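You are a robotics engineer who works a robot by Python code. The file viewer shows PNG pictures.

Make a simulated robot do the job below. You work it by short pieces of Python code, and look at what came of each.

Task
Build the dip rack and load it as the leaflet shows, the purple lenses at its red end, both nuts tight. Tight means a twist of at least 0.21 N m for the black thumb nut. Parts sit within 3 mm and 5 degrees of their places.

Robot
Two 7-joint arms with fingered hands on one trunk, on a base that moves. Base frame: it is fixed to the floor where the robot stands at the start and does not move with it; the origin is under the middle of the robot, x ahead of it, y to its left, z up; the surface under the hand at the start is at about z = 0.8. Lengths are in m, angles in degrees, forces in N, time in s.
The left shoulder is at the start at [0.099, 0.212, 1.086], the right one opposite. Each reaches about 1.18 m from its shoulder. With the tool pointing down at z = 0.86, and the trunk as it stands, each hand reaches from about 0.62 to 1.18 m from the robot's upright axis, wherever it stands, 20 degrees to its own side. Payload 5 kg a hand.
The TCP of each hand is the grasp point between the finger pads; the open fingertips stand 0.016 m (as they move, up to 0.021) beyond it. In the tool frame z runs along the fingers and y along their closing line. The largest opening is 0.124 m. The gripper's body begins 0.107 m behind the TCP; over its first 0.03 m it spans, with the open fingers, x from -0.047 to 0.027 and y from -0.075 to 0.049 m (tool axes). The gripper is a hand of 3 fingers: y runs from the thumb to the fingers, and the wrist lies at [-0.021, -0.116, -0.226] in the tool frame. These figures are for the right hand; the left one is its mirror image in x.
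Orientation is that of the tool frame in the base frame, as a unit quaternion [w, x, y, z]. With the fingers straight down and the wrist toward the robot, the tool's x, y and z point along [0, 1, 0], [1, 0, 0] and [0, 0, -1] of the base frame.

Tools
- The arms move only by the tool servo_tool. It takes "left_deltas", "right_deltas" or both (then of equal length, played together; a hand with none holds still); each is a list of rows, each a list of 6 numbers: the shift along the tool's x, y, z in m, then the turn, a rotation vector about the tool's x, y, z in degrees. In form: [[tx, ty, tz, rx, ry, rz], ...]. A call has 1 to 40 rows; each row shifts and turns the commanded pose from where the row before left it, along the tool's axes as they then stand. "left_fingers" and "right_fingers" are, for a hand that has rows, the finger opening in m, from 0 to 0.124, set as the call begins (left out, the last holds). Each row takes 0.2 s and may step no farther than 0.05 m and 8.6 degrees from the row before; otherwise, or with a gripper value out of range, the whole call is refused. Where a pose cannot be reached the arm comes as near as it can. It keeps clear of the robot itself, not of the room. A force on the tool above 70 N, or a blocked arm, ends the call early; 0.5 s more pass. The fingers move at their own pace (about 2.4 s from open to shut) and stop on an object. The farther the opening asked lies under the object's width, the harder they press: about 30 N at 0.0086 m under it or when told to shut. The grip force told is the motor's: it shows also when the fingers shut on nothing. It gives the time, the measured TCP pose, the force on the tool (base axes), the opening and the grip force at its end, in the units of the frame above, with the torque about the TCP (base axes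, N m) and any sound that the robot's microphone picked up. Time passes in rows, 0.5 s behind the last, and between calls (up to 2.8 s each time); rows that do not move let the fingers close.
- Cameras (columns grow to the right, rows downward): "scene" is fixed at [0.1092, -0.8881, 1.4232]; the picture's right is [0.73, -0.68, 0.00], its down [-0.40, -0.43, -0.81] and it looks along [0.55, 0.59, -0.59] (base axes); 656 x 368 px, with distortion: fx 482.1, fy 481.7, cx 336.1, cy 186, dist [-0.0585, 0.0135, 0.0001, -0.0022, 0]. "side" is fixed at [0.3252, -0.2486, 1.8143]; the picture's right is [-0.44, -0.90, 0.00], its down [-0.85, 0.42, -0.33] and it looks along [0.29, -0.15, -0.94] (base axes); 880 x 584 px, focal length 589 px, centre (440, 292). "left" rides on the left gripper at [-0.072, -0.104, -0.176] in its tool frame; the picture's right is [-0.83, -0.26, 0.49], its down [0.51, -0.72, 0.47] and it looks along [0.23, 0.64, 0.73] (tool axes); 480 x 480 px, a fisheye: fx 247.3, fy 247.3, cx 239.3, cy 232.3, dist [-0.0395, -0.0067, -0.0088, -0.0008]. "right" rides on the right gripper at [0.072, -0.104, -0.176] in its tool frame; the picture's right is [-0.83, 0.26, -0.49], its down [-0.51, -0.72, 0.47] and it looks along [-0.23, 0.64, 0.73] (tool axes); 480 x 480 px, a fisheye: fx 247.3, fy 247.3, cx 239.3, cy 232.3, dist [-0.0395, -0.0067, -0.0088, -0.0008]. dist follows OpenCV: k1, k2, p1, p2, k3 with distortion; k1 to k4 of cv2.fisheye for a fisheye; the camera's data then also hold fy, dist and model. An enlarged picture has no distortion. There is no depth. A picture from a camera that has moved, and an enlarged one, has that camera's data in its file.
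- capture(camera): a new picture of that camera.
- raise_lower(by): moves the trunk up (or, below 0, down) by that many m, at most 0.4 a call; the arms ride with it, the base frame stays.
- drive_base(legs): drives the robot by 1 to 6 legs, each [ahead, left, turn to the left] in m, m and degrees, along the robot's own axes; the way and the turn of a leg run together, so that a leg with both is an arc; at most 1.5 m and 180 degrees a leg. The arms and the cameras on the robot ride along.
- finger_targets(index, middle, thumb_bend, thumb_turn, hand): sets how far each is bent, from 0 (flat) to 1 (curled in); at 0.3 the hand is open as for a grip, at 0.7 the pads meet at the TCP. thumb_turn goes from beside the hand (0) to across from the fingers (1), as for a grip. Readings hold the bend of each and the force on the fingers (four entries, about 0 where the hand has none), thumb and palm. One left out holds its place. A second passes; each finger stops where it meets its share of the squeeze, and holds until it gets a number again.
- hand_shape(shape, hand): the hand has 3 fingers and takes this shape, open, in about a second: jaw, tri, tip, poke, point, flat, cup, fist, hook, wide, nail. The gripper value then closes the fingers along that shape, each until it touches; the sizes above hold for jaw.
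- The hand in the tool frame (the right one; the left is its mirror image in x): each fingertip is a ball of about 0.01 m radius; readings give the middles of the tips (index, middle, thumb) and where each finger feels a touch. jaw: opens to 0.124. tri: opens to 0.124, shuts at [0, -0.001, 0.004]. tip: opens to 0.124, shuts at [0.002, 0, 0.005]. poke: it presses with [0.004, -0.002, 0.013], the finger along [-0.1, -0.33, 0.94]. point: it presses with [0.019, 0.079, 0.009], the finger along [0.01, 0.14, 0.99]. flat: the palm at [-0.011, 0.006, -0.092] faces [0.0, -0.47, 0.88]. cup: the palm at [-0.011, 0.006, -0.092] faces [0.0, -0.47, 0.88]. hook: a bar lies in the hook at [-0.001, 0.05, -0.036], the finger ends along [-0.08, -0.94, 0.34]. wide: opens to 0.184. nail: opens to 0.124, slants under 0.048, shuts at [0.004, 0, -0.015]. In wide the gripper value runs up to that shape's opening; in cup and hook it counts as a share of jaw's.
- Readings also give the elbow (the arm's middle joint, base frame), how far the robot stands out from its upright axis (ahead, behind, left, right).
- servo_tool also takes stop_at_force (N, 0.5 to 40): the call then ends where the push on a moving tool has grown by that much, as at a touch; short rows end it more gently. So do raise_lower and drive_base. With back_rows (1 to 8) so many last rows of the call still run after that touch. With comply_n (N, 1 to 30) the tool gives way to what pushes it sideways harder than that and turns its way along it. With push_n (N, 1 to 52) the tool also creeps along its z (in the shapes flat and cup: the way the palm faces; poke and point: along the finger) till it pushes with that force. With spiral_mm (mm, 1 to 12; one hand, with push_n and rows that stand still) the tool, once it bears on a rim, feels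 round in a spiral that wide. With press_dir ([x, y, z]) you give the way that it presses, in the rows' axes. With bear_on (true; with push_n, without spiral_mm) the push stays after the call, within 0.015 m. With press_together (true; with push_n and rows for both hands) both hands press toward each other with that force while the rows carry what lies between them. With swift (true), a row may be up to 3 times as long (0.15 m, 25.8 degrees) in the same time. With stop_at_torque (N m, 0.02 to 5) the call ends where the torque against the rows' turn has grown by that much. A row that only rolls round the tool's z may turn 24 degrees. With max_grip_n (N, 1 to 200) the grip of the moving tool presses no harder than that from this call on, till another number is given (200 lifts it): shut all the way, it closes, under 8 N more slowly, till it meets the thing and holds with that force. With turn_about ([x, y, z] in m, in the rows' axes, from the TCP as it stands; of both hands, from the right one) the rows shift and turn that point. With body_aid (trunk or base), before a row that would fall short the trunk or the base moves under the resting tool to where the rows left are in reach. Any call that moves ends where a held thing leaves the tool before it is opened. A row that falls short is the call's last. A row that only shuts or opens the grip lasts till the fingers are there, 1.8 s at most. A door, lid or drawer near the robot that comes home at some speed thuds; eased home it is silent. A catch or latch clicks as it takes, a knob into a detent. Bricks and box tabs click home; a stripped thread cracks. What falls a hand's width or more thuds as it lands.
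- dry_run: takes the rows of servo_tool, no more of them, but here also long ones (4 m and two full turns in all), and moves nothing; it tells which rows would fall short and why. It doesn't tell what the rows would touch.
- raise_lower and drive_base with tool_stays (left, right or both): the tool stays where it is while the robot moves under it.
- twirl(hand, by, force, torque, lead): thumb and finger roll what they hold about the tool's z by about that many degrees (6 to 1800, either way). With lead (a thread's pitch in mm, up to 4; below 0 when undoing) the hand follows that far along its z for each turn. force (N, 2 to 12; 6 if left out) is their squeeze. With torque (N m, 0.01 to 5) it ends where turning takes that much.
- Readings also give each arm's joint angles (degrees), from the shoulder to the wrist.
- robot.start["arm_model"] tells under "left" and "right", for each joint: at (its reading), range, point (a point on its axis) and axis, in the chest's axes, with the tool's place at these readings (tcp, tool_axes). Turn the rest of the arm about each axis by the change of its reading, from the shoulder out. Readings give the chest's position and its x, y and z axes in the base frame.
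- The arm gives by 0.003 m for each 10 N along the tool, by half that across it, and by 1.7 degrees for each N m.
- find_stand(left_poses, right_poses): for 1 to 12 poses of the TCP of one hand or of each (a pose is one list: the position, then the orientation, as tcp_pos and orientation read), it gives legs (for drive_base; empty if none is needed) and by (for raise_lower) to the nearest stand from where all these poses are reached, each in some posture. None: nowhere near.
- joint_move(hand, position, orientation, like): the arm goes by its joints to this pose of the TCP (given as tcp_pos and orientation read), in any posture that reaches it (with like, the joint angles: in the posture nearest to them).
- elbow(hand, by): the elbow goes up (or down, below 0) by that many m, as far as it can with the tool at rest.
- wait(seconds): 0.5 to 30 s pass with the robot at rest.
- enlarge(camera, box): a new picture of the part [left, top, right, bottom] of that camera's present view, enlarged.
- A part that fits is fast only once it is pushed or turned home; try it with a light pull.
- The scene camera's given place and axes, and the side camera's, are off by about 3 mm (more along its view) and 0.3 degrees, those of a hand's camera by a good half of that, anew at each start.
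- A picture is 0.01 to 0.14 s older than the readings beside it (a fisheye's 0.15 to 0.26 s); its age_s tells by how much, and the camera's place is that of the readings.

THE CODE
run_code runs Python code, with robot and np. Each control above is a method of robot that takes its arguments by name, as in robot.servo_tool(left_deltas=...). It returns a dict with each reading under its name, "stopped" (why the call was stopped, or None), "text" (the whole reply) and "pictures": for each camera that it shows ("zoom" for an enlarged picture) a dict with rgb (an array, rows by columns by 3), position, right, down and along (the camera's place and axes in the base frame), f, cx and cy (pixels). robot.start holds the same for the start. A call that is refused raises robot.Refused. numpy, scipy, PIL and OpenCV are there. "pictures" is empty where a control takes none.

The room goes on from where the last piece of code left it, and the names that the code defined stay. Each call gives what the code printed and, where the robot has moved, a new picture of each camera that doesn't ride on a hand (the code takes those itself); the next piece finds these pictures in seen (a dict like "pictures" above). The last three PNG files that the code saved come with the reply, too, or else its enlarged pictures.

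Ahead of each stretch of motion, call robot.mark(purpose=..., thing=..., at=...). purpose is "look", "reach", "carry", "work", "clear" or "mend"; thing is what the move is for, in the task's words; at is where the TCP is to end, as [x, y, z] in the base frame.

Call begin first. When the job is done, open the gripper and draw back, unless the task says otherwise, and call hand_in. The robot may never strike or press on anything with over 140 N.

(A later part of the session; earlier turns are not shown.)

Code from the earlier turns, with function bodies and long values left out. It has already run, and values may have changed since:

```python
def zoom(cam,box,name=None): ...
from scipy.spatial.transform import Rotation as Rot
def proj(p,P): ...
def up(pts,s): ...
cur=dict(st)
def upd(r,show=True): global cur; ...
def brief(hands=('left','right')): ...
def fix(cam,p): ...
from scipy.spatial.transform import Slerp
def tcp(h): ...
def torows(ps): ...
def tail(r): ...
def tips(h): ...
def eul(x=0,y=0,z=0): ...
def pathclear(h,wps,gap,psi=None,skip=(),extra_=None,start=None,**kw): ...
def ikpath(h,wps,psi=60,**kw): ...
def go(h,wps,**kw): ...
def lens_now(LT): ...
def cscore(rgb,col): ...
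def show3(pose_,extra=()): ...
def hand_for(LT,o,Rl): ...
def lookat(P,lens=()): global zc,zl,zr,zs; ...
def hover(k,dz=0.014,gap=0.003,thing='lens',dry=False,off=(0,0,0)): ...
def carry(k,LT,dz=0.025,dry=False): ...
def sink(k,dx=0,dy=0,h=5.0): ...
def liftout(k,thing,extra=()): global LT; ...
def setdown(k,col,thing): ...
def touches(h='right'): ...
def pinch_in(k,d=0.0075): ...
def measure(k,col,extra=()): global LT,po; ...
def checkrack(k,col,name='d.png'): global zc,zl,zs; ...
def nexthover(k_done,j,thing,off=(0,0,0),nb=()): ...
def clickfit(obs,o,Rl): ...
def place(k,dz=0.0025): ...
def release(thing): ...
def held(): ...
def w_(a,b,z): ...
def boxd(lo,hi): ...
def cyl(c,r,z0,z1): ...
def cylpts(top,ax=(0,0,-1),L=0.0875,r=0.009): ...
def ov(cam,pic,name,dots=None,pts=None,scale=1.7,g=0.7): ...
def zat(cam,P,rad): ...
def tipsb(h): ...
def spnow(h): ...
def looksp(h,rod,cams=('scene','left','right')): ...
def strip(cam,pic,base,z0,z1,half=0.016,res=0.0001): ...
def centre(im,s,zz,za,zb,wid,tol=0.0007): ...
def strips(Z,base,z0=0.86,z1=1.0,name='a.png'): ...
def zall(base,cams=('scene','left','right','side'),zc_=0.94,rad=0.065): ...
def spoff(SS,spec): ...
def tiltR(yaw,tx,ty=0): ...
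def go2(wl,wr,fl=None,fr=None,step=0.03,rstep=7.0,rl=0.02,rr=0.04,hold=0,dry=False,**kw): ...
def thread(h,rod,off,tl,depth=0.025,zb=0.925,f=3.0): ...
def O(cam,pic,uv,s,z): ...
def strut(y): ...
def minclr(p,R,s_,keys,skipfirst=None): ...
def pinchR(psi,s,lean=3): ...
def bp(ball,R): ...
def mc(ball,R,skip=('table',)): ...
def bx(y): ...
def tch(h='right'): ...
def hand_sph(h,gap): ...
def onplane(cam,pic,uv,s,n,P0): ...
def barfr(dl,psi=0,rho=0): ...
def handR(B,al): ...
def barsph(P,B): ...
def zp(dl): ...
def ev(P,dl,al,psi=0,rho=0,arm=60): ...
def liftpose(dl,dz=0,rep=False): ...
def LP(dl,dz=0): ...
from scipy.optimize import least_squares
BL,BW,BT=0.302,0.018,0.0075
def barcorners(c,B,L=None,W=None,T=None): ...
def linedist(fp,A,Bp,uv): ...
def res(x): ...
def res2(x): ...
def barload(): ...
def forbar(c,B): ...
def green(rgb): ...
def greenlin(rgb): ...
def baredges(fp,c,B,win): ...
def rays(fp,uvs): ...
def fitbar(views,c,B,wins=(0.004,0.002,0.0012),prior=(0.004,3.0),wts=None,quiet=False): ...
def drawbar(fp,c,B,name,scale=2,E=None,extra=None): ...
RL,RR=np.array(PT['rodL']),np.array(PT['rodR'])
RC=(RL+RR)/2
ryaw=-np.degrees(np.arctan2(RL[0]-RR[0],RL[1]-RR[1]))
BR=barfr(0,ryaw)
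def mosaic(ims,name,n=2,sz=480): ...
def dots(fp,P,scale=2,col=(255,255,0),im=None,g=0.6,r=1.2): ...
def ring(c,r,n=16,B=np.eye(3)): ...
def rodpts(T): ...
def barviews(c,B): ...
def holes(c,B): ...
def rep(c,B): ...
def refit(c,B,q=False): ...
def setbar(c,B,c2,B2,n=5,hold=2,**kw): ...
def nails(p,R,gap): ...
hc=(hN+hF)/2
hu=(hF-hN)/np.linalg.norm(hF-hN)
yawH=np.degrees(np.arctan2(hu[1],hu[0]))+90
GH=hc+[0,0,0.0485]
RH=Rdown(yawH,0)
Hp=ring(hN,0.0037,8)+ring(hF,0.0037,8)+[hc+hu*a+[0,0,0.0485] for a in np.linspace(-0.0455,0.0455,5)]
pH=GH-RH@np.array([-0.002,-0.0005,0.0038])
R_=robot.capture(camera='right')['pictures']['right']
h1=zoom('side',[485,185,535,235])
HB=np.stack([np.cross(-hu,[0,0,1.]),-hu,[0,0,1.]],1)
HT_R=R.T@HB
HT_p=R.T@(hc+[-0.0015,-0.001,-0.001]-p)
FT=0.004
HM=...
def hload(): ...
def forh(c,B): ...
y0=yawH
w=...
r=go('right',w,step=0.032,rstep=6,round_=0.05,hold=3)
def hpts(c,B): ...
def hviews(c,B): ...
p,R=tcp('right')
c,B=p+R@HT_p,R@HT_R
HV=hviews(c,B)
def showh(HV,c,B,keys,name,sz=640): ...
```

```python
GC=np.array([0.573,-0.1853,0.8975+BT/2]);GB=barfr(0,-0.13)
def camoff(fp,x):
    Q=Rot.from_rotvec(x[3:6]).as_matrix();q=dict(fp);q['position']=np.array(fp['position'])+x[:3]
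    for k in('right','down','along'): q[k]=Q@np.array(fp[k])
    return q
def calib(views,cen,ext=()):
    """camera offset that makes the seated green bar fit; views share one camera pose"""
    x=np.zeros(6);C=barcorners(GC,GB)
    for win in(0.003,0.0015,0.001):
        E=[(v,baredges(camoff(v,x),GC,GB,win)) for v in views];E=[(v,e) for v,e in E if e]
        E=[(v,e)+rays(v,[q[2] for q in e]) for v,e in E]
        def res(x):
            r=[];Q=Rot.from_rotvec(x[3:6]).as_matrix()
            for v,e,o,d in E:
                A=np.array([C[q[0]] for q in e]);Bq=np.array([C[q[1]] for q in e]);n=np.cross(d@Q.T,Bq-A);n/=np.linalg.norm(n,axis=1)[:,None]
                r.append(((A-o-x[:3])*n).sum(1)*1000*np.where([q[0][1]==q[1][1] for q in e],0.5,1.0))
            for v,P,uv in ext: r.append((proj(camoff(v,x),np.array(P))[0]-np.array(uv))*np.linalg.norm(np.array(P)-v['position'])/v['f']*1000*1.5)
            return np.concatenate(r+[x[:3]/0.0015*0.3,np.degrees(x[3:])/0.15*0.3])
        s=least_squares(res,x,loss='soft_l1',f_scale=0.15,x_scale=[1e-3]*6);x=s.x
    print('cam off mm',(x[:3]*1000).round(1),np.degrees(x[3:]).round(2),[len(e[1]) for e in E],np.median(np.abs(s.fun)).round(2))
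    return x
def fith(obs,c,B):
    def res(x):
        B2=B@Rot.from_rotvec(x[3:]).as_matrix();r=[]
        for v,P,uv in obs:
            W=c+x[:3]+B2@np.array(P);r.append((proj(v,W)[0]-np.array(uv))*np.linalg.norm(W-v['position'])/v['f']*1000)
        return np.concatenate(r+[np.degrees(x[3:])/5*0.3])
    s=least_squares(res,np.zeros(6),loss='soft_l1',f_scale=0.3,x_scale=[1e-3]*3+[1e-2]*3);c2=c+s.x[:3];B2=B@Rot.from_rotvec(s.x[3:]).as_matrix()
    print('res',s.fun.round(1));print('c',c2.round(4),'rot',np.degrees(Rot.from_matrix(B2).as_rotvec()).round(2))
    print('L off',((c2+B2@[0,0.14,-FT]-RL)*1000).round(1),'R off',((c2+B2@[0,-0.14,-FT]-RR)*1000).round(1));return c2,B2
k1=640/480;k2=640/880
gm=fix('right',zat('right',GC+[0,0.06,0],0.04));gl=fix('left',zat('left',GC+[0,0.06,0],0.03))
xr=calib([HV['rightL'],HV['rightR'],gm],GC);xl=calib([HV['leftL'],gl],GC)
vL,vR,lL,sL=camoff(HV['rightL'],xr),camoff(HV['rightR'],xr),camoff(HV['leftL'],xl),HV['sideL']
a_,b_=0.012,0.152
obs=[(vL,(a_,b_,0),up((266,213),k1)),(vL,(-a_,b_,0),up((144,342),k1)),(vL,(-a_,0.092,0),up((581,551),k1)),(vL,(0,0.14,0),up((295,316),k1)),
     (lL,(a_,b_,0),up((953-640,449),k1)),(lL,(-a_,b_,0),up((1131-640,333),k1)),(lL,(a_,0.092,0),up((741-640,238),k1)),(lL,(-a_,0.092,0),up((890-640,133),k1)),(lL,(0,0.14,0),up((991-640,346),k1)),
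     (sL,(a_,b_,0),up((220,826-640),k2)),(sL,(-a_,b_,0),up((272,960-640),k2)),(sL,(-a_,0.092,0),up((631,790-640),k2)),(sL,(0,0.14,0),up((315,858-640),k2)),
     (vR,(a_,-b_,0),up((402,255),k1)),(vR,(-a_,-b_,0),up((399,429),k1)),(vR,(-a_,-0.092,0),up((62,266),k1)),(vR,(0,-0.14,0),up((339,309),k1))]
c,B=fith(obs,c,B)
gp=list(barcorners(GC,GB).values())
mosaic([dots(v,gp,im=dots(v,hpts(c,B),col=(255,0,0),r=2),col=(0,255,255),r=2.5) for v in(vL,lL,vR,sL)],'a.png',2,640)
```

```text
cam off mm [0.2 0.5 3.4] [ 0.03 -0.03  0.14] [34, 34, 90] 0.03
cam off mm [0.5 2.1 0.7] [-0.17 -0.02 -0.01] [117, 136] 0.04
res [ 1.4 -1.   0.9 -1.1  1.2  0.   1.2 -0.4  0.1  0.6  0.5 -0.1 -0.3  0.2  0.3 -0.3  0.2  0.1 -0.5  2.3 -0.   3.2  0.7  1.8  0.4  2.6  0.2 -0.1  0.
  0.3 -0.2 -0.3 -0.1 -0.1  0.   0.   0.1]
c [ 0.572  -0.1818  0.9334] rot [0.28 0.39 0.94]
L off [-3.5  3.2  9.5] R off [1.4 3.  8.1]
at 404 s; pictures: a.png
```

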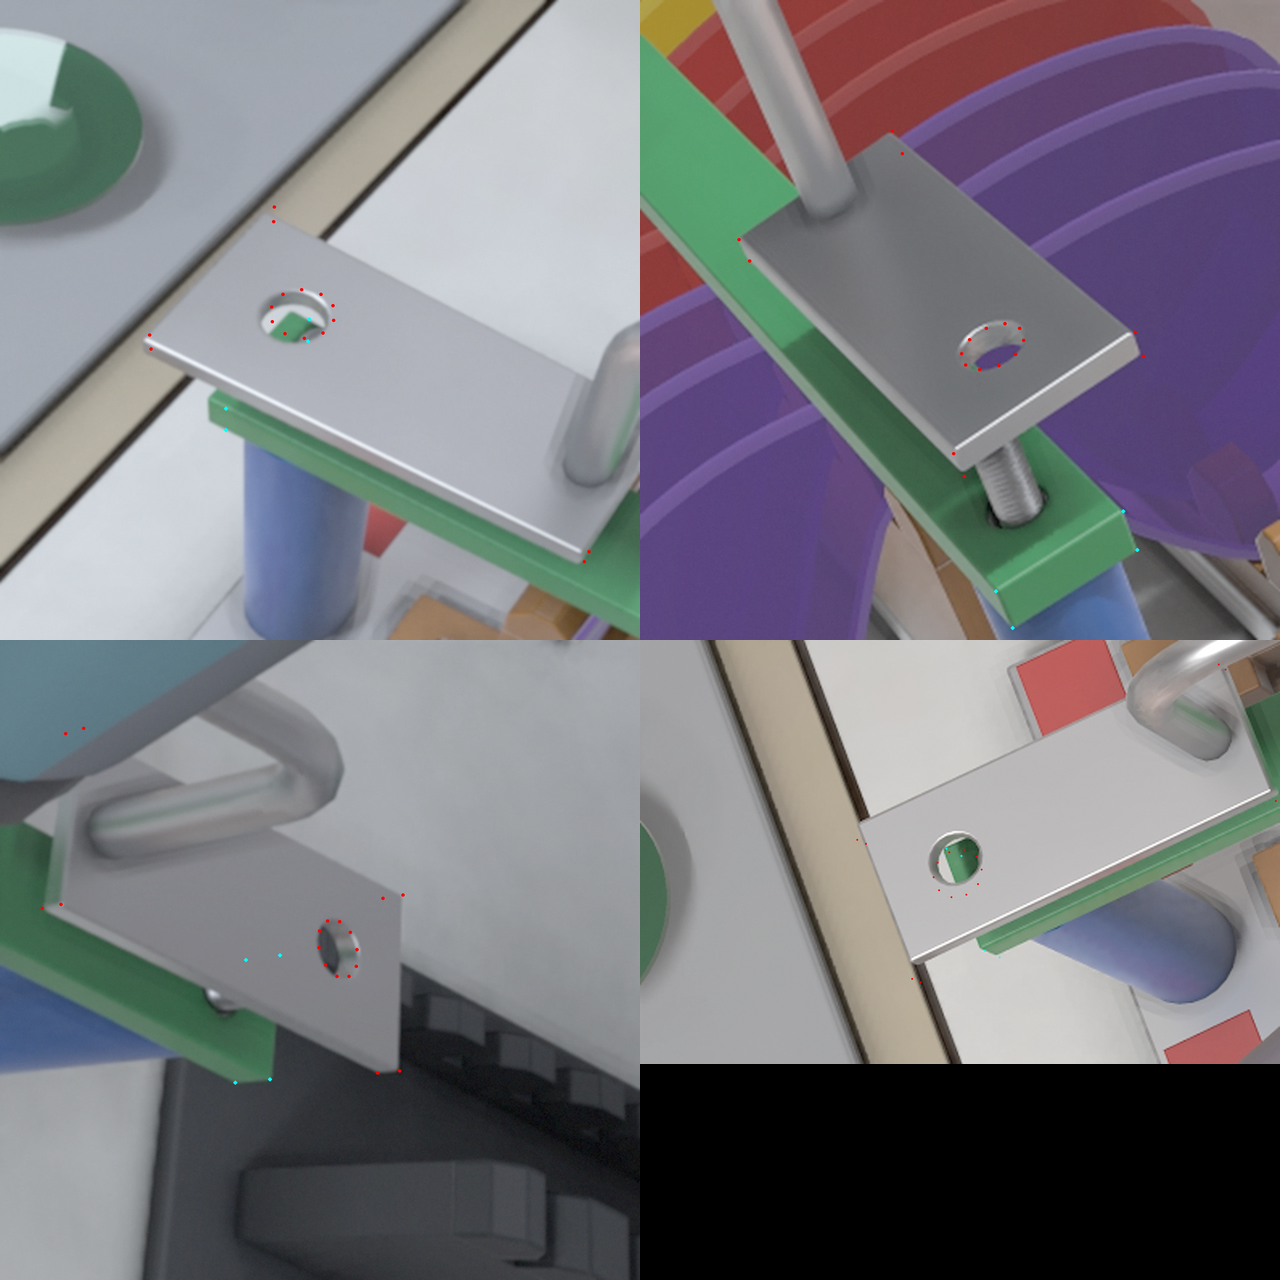

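```python
Cg=barcorners(GC,GB)
xr=calib([HV['rightL'],HV['rightR'],gm],GC,[(HV['rightL'],Cg[(-1,1,1)],up((208,397),k1)),(HV['rightL'],Cg[(-1,1,-1)],up((209,417),k1)),(HV['rightL'],Cg[(1,1,1)],up((293,311),k1)),(HV['rightR'],Cg[(-1,-1,1)],up((271,438),k1)),(HV['rightR'],Cg[(-1,-1,-1)],up((239,443),k1))])
xl=calib([HV['leftL'],gl],GC,[(HV['leftL'],Cg[(1,1,1)],up((1001-640,590),k1)),(HV['leftL'],Cg[(-1,1,1)],up((1124-640,512),k1)),(HV['leftL'],Cg[(1,1,-1)],up((1013-640,624),k1)),(HV['leftL'],Cg[(-1,1,-1)],up((1136-640,549),k1))])
m={id(vL):camoff(HV['rightL'],xr),id(vR):camoff(HV['rightR'],xr),id(lL):camoff(HV['leftL'],xl),id(sL):sL}
obs2=[(m[id(v)],P,uv) for v,P,uv in obs];vL2,vR2,lL2=m[id(vL)],m[id(vR)],m[id(lL)]
c,B=fith(obs2,c,B)
mosaic([dots(v,gp,im=dots(v,hpts(c,B),col=(255,0,0),r=2),col=(0,255,255),r=2.5) for v in(vL2,lL2,vR2,sL)],'a.png',2,640)
```

```text
cam off mm [ 0.5 -3.5  1.9] [ 0.36 -0.09  0.25] [41, 34, 90] 0.06
cam off mm [0.7 1.9 1. ] [-0.11 -0.01 -0.03] [117, 136] 0.04
res [ 0.1 -1.1 -0.5 -1.2  0.1 -0.  -0.1 -0.5 -0.3  0.4 -0.1 -0.2 -0.6  0.3 -0.1 -0.  -0.3  0.   1.5  1.8  2.1  2.6  2.7  1.2  2.4  2.   0.3 -0.1  0.1
  0.4 -0.4 -0.2 -0.1 -0.1  0.  -0.   0. ]
c [ 0.5722 -0.1834  0.9319] rot [0.43 0.2  1.06]
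L off [-3.6  1.6  8.5] R off [2.  1.4 6.3]
at 404 s; pictures: a.png
```

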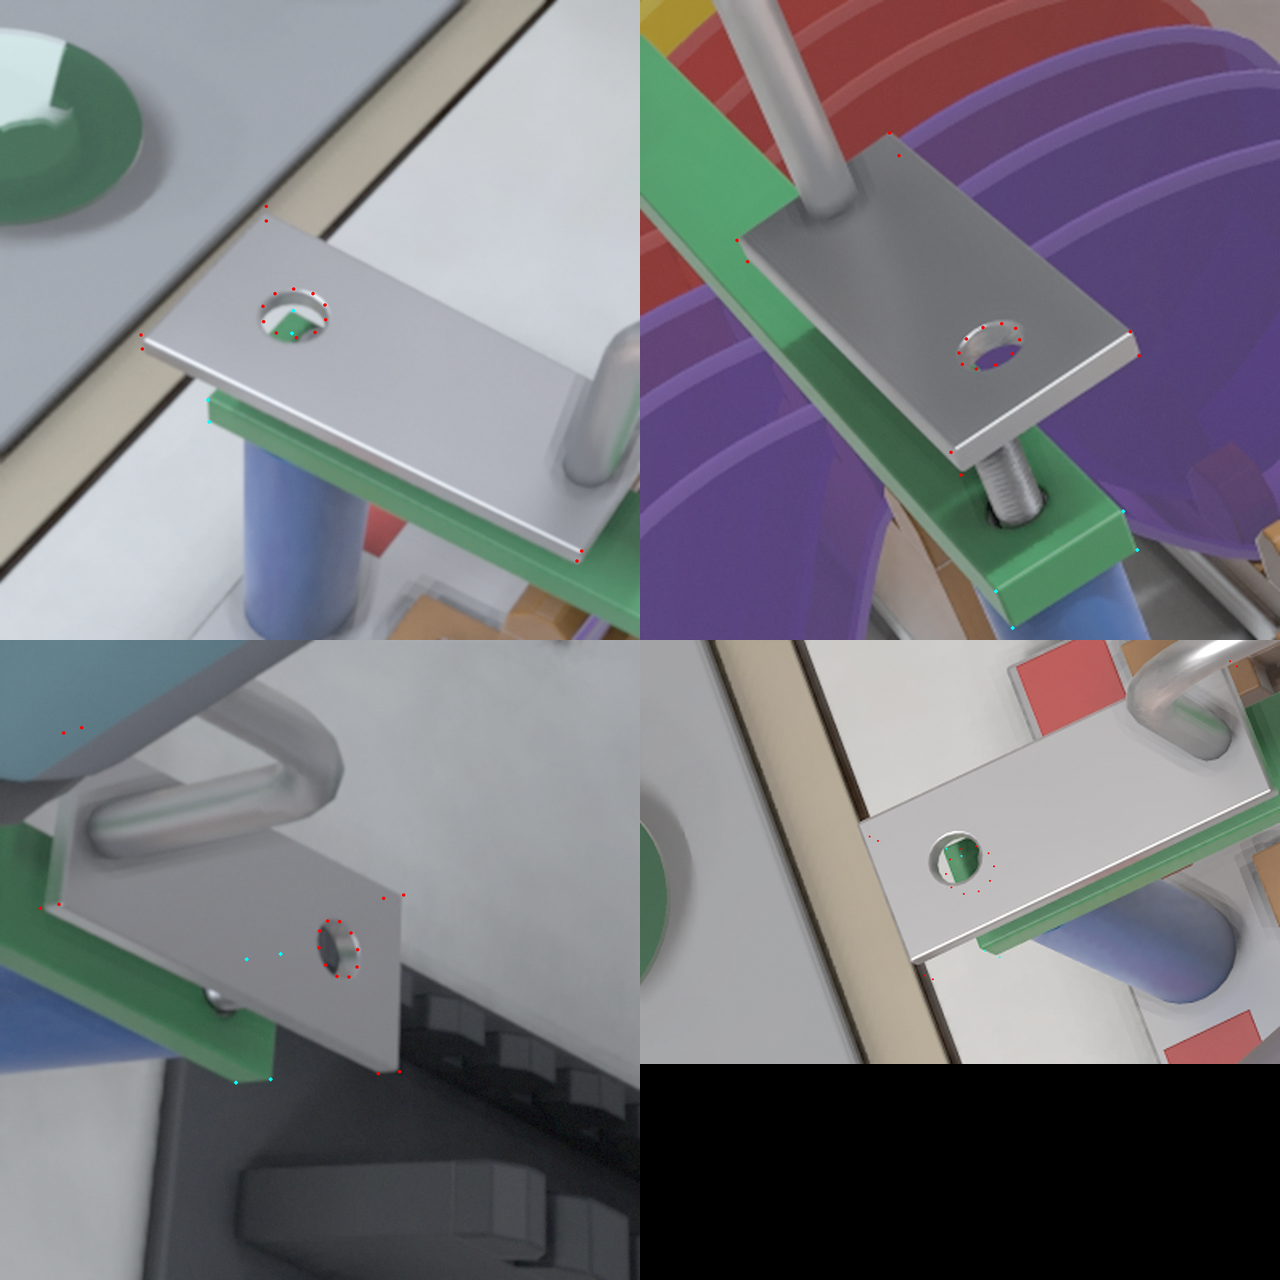

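```python
HV2=hviews(c,B)
for k in('rightL','leftL','sideL','rightR'):
    print(k,np.array(HV2[k]['position'])-np.array(HV[k]['position']))
mosaic([dots(v,gp,im=dots(v,hpts(c,B),col=(255,0,0),r=2),col=(0,255,255),r=2.5) for v in(camoff(HV2['rightL'],xr),camoff(HV2['leftL'],xl),camoff(HV2['rightR'],xr),HV2['sideL'])],'a.png',2,640)
```

```text
rightL [0. 0. 0.]
leftL [0. 0. 0.]
sideL [0. 0. 0.]
rightR [0. 0. 0.]
at 404 s; pictures: a.png
```

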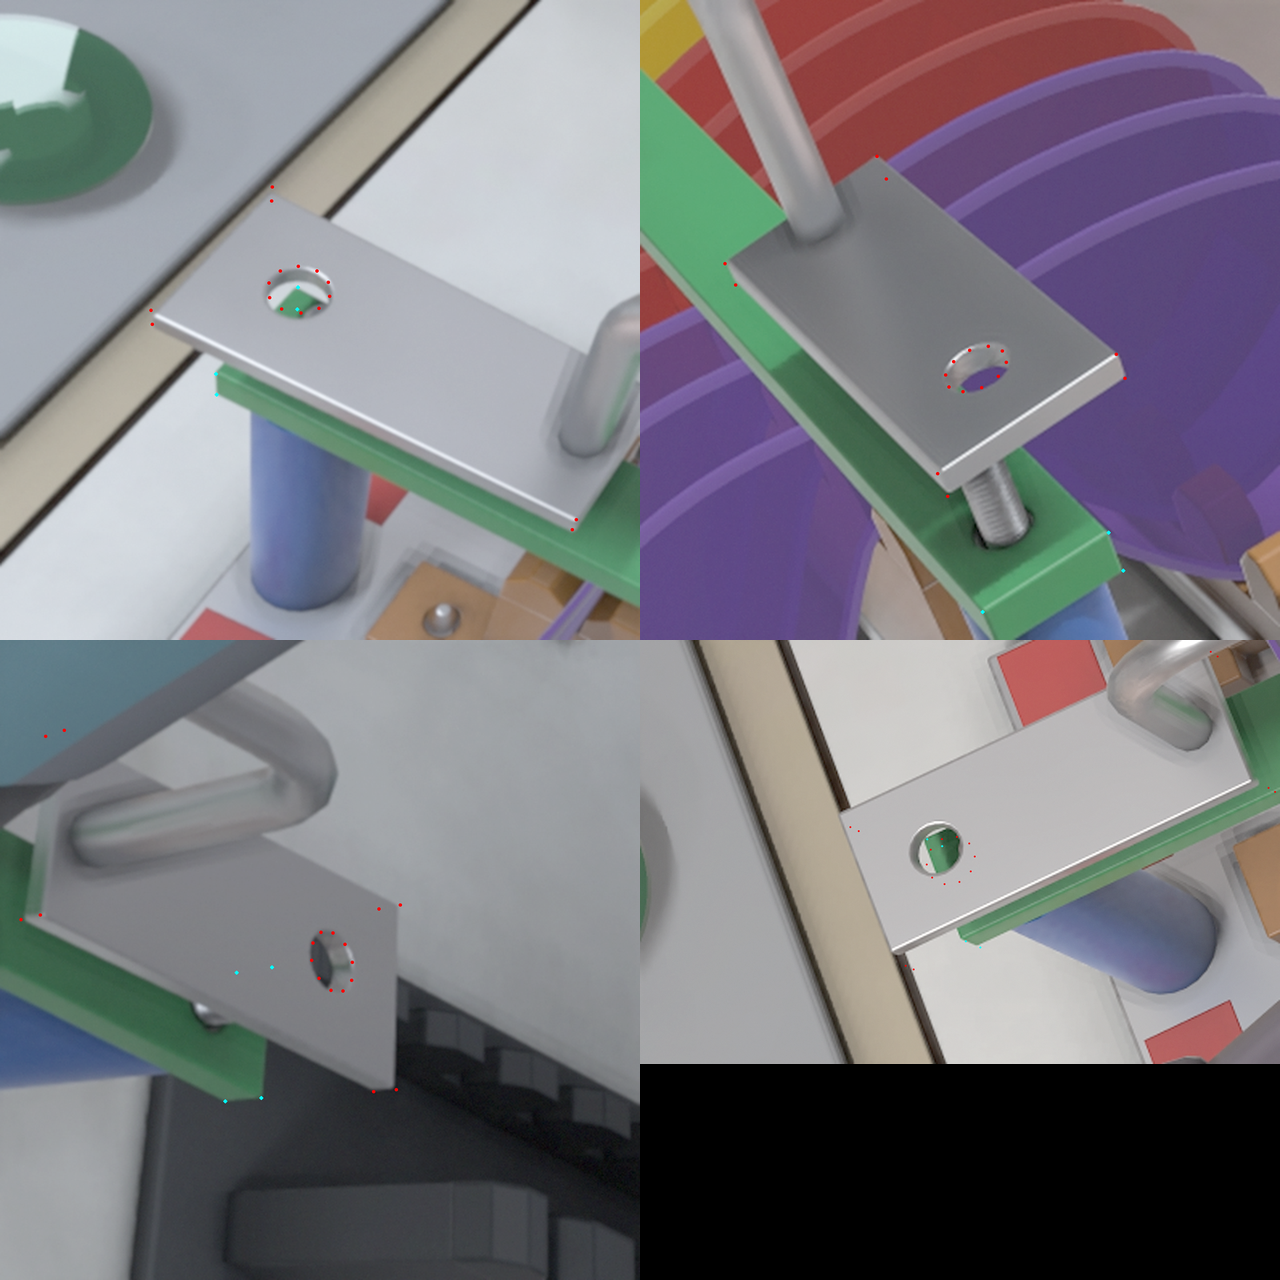

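```python
r=robot.wait(seconds=1.0);upd(r,False);print(cur['right_tcp_pos'],cur['right_fingertips'],cur['right_finger forces'])
HV2=hviews(c,B)
for k in('rightL','leftL','sideL','rightR'):
    print(k,np.array(HV2[k]['position'])-np.array(HV[k]['position']))
mosaic([dots(v,gp,im=dots(v,hpts(c,B),col=(255,0,0),r=2),col=(0,255,255),r=2.5) for v in(camoff(HV2['rightL'],xr),camoff(HV2['leftL'],xl),camoff(HV2['rightR'],xr),HV2['sideL'])],'a.png',2,640)
```

```text
[0.5724, -0.1795, 0.9832] [[0.0095, 0.0137, 0.0036], [-0.0138, 0.0138, 0.0032], [0.0013, -0.0172, 0.0032]] [10.8, 5.8, 0.0, 0.0, 16.5, 0.0]
rightL [ 0.0002 -0.0005  0.    ]
leftL [ 0.0001 -0.0003 -0.    ]
sideL [0. 0. 0.]
rightR [ 0.0002 -0.0005  0.    ]
at 405 s; pictures: scene, side, a.png
```

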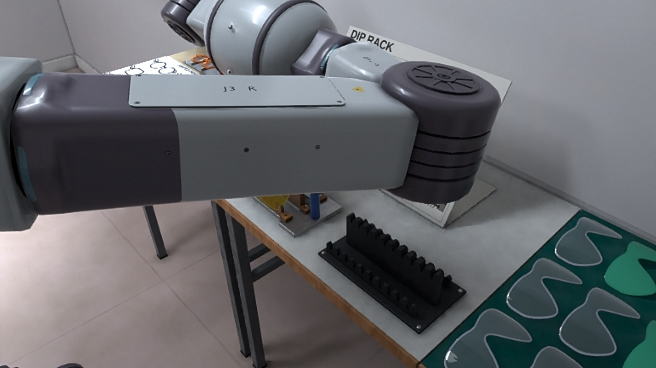

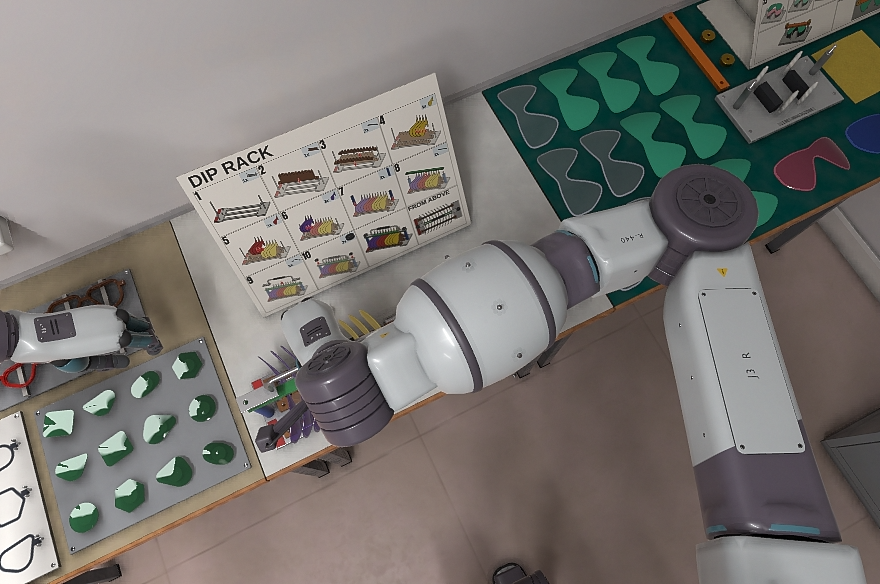

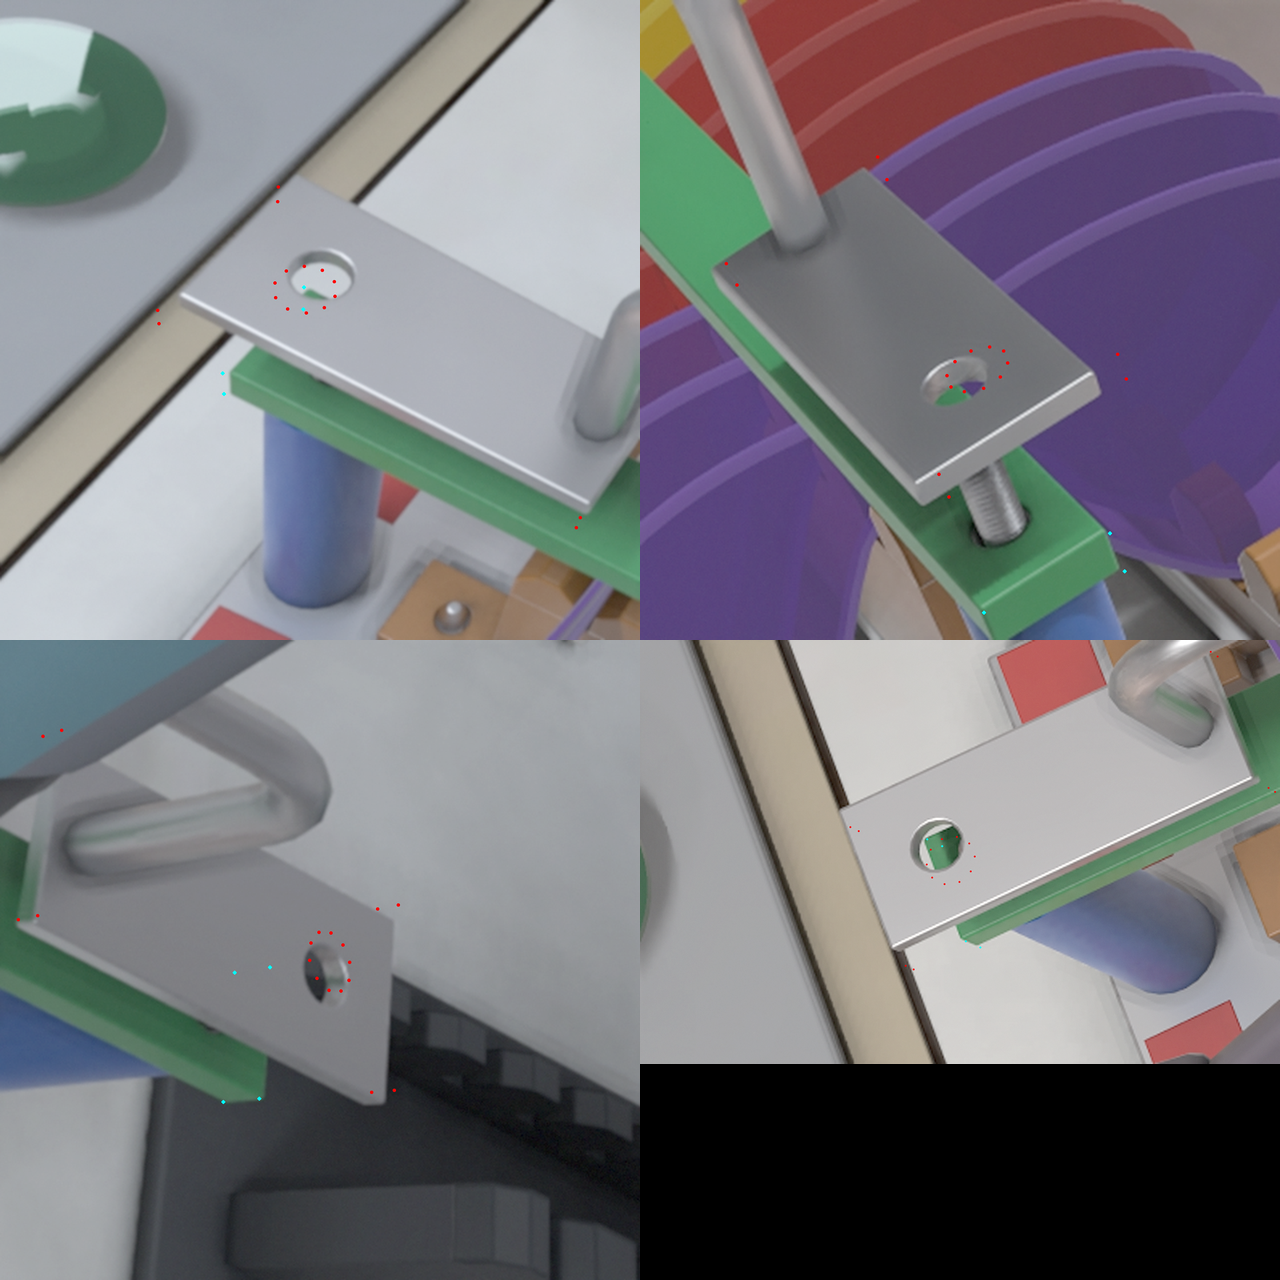

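```python
def fullfit(HV,pts,c,B):
    U=lambda k,uv:up((uv[0]%640,uv[1]%640),k2 if k.startswith('side') else k1)
    gm=fix('right',zat('right',GC+[0,0.06,0],0.04));gl=fix('left',zat('left',GC+[0,0.06,0],0.03))
    ex=lambda ks:[(HV[k],Cg[key],U(k,uv)) for k in ks for key,uv in pts[k][1]]
    xr=calib([HV['rightL'],HV['rightR'],gm],GC,ex(['rightL','rightR']));xl=calib([HV['leftL'],gl],GC,ex(['leftL']))
    W={'rightL':camoff(HV['rightL'],xr),'rightR':camoff(HV['rightR'],xr),'leftL':camoff(HV['leftL'],xl),'sideL':HV['sideL']}
    c,B=fith([(W[k],P,U(k,uv)) for k in W for P,uv in pts[k][0]],c,B);return c,B,W,xr,xl
pts={'rightL':([((a_,b_,0),(297,176)),((-a_,b_,0),(181,295)),((-a_,.092,0),(588,502)),((0,.14,0),(322,274))],[((-1,1,1),(231,373)),((-1,1,-1),(231,393)),((1,1,1),(311,290))]),
 'leftL':([((a_,b_,0),(917,484)),((-a_,b_,0),(1092,372)),((a_,.092,0),(715,271)),((-a_,.092,0),(865,168)),((0,.14,0),(954,381))],[((1,1,1),(986,611)),((-1,1,1),(1105,531)),((-1,1,-1),(1117,566))]),
 'rightR':([((a_,-b_,0),(394,920)),((-a_,-b_,0),(386,1103)),((-a_,-.092,0),(37,925)),((0,-.14,0),(326,974))],[((-1,-1,1),(265,1098)),((-1,-1,-1),(228,1103))]),
 'sideL':([((a_,b_,0),(842,809)),((-a_,b_,0),(893,947)),((-a_,.092,0),(1251,777)),((0,.14,0),(937,845))],[])}
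c,B,W,xr,xl=fullfit(HV2,pts,c,B)
```

```text
cam off mm [ 0.2 -2.8  2.1] [ 0.38 -0.07  0.31] [40, 30, 90] 0.08
cam off mm [0.5 3.  1.3] [-0.11 -0.03 -0.01] [106, 137] 0.05
res [ 0.1 -0.5 -0.7 -0.5  0.3  0.4  0.1  0.1  0.1 -0.1  0.2  0.2 -0.6 -0.4 -0.2  0.1 -0.4  0.4  0.1 -0.3 -0.5  0.2 -0.2 -0.1  0.   0.2 -0.2  0.3  0.1
  0.6  1.3  0.2  0.6  0.1  0.  -0.  -0.1]
c [ 0.5728 -0.1829  0.9315] rot [0.64 0.08 0.15]
L off [-0.7  2.2  8.6] R off [0.3 2.  5.3]
at 405 s; pictures: 1012_zoom.png, 1014_zoom.png
```

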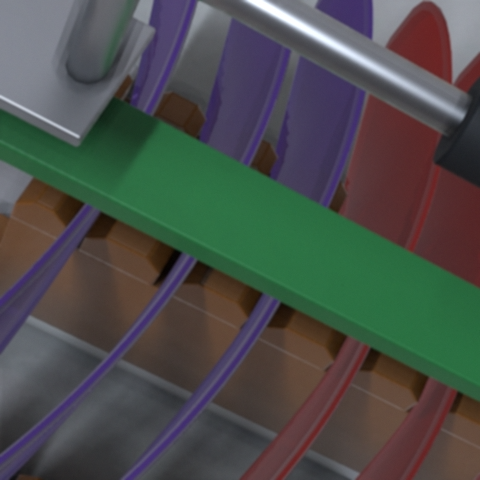

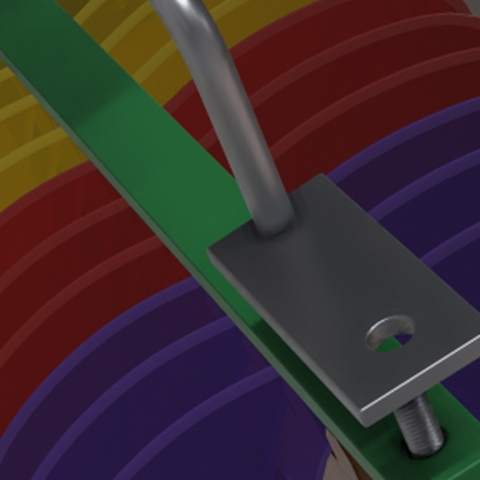

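```python
B2=barfr(0.5,ryaw);c2=RL+[0,0,0.0015]-B2@[0,0.14,-FT]
r=setbar(c,B,c2,B2,n=5,hold=4);print(cur['right_fingertips'],cur['right_finger forces'],cur['right_mean force'])
c,B=c2,B2;HV=hviews(c,B)
def showw(HV,xr,xl,c,B): mosaic([dots(v,gp+rodpts(RL)[:10]+rodpts(RR)[:10],im=dots(v,hpts(c,B),col=(255,0,0),r=2),col=(0,255,255),r=2) for v in(camoff(HV['rightL'],xr),camoff(HV['leftL'],xl),camoff(HV['rightR'],xr),HV['sideL'])],'a.png',2,640)
showw(HV,xr,xl,c,B)
```

```text
[[0.0095, 0.0137, 0.0036], [-0.0138, 0.0138, 0.0032], [0.0013, -0.0172, 0.0032]] [10.8, 5.8, 0.1, 0.1, 16.6, 0.0] [0.0, -0.15, -1.76]
at 407 s; pictures: scene, side, a.png
```

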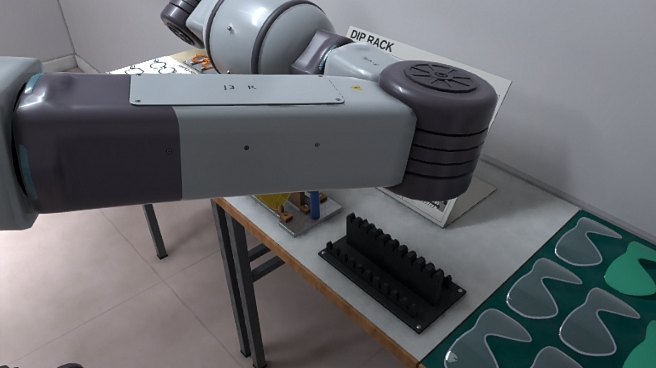

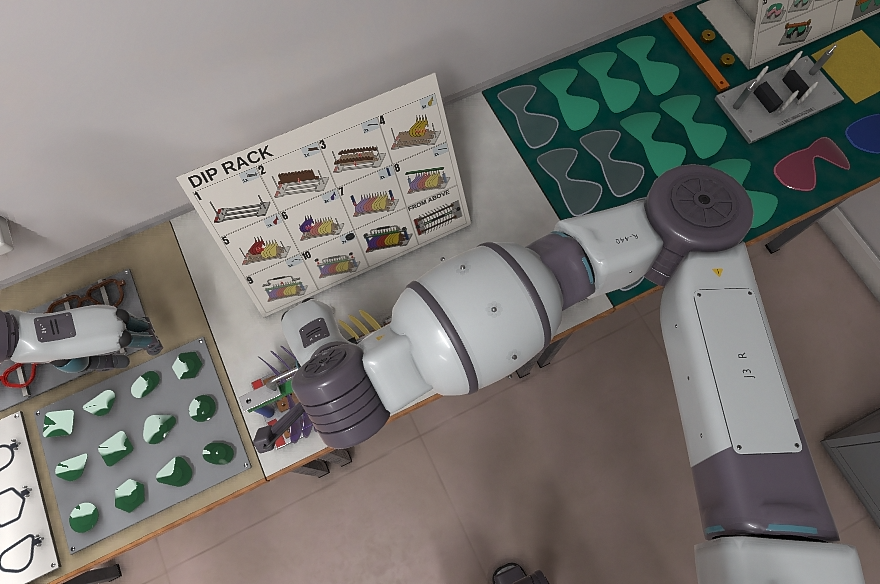

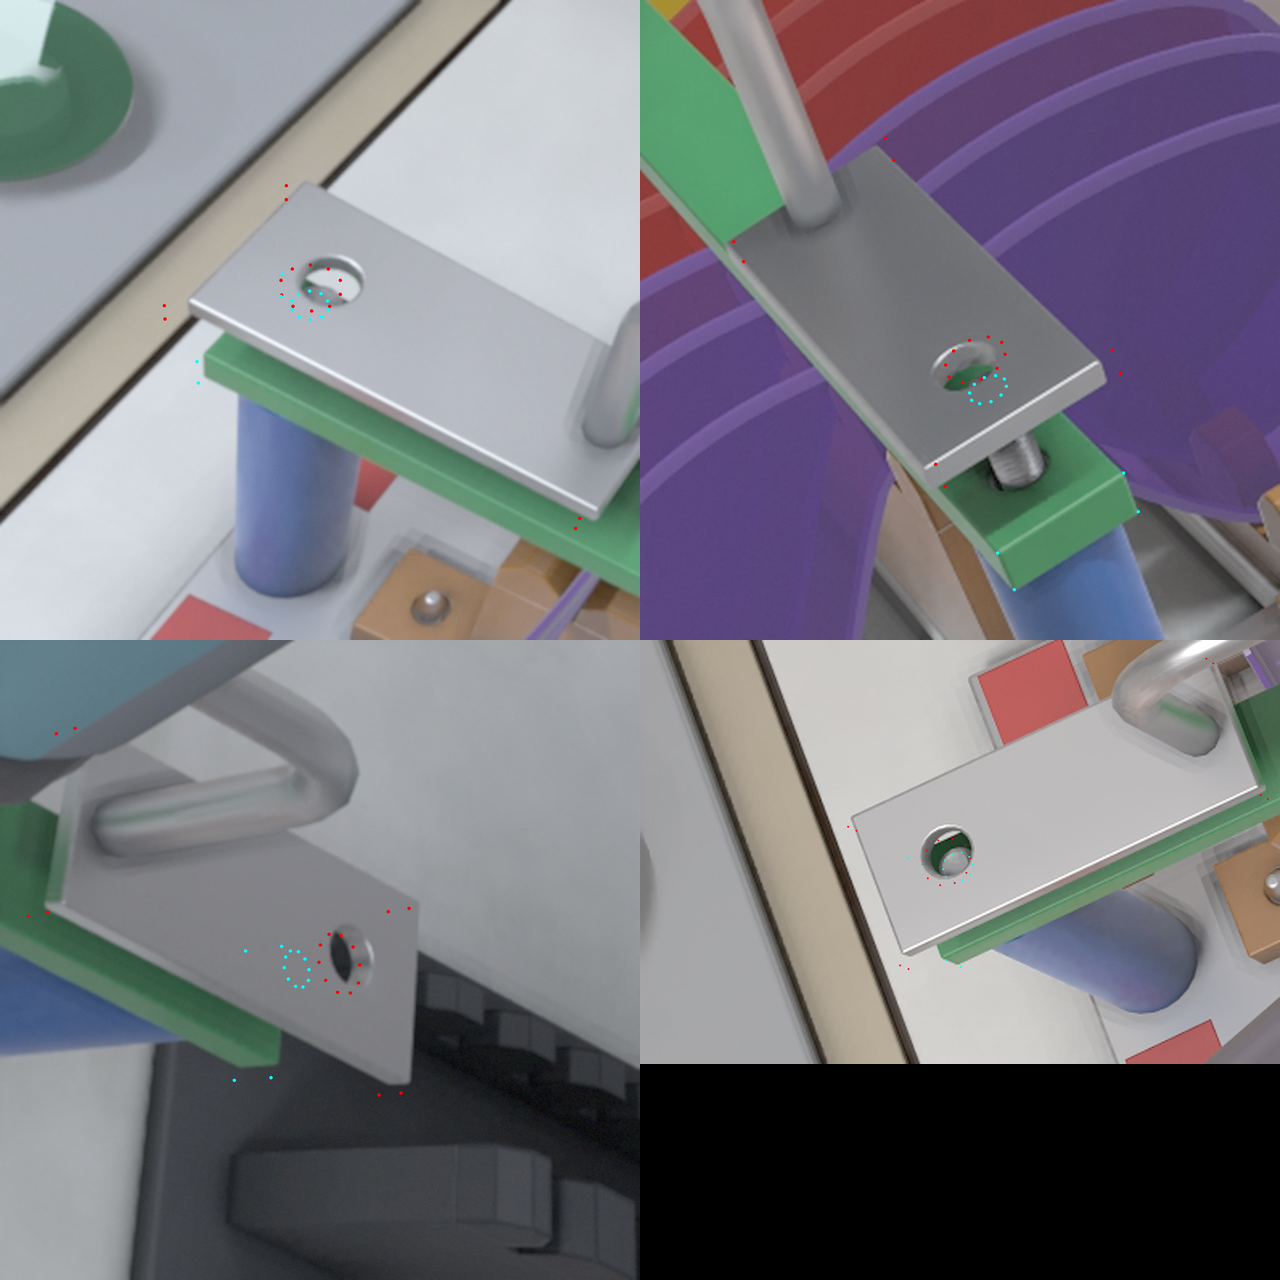

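```python
pts={'rightL':([((a_,b_,0),(308,181)),((-a_,b_,0),(190,301)),((-a_,.092,0),(597,509)),((0,.14,0),(331,281))],[((-1,1,1),(204,352)),((-1,1,-1),(205,373))]),
 'leftL':([((a_,b_,0),(926,469)),((-a_,b_,0),(1099,361)),((a_,.092,0),(729,242)),((-a_,.092,0),(876,146)),((0,.14,0),(964,366))],[((1,1,1),(1002,552)),((-1,1,1),(1122,474)),((-1,1,-1),(1136,511)),((1,1,-1),(1016,587))]),
 'rightR':([((a_,-b_,0),(420,903)),((-a_,-b_,0),(410,1083)),((-a_,-.092,0),(65,907)),((0,-.14,0),(352,956))],[((-1,-1,1),(278,1063)),((-1,-1,-1),(241,1066))]),
 'sideL':([((a_,b_,0),(852,818)),((-a_,b_,0),(903,953)),((-a_,.092,0),(1258,787)),((0,.14,0),(947,851))],[])}
c,B,W,xr,xl=fullfit(HV,pts,c,B)
```

```text
cam off mm [-0.5 -1.   1.1] [ 0.18 -0.01  0.06] [40, 32, 86] 0.05
cam off mm [0.7 3.3 2.1] [-0.05 -0.02 -0.04] [68, 90] 0.06
res [-0.2 -0.4 -0.7 -0.4  0.1  0.3  0.  -0.1  0.1 -0.2  0.3  0.4 -0.7 -0.4 -0.2  0.1 -0.4  0.2  0.  -0.2 -0.5  0.5  0.1 -0.2 -0.1  0.1  0.1 -0.3  0.2
  0.5  1.1  0.   0.6  0.2 -0.  -0.  -0. ]
c [ 0.5735 -0.1859  0.9269] rot [-0.66 -0.53 -0.43]
L off [ 1.4 -1.   0.8] R off [-0.4 -1.1  3.9]
at 407 s; pictures: 1030_zoom.png, 1032_zoom.png
```

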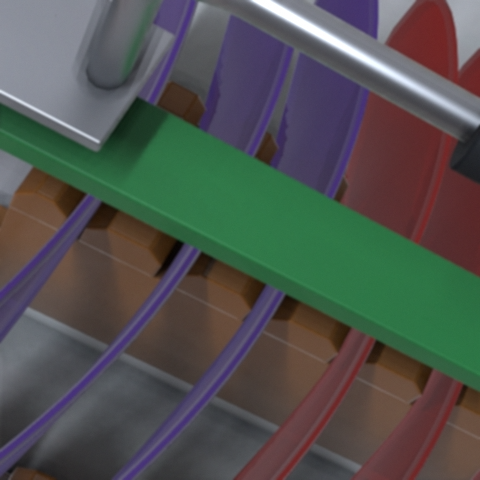

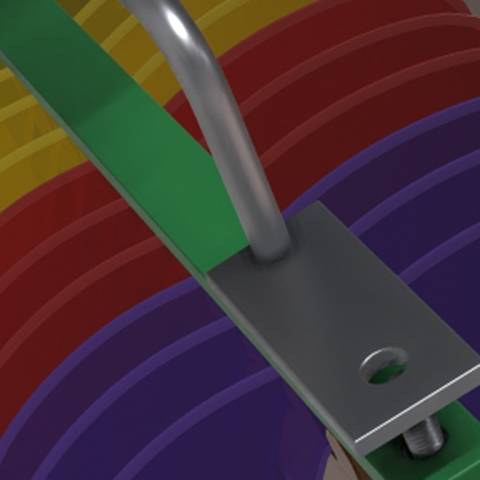

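```python
B2=barfr(0.55,ryaw);c2=RL+[0,-0.0001,0.0008]-B2@[0,0.14,-FT]
p,R=tcp('right');Q=B2@B.T;p2=c2+Q@(p-c);R2=Q@R
sl=Slerp([0,1],Rot.from_matrix([R,R2]))
ps=[(p,R),((p+p2)/2,sl(0.5).as_matrix()),(p2,R2),(p2,R2)]+[(p2-[0,0,d],R2) for d in(0.001,0.0025,0.0045,0.0065,0.008)]
r=robot.servo_tool(right_deltas=torows(ps)+[[0.]*6]*3);upd(r,False);print(cur['right_fingertips'],cur['right_finger forces'],cur['right_mean force'],cur['right_moment'])
c,B=c2-[0,0,0.008],B2;HV=hviews(c,B);showw(HV,xr,xl,c,B)
```

```text
[[0.0095, 0.0137, 0.0036], [-0.0138, 0.0138, 0.0032], [0.0013, -0.0172, 0.0032]] [11.0, 5.7, 0.1, 0.1, 16.7, 0.0] [0.07, 0.33, -1.69] [0.02, 0.04, 0.0]
at 409 s; pictures: scene, side, a.png
```

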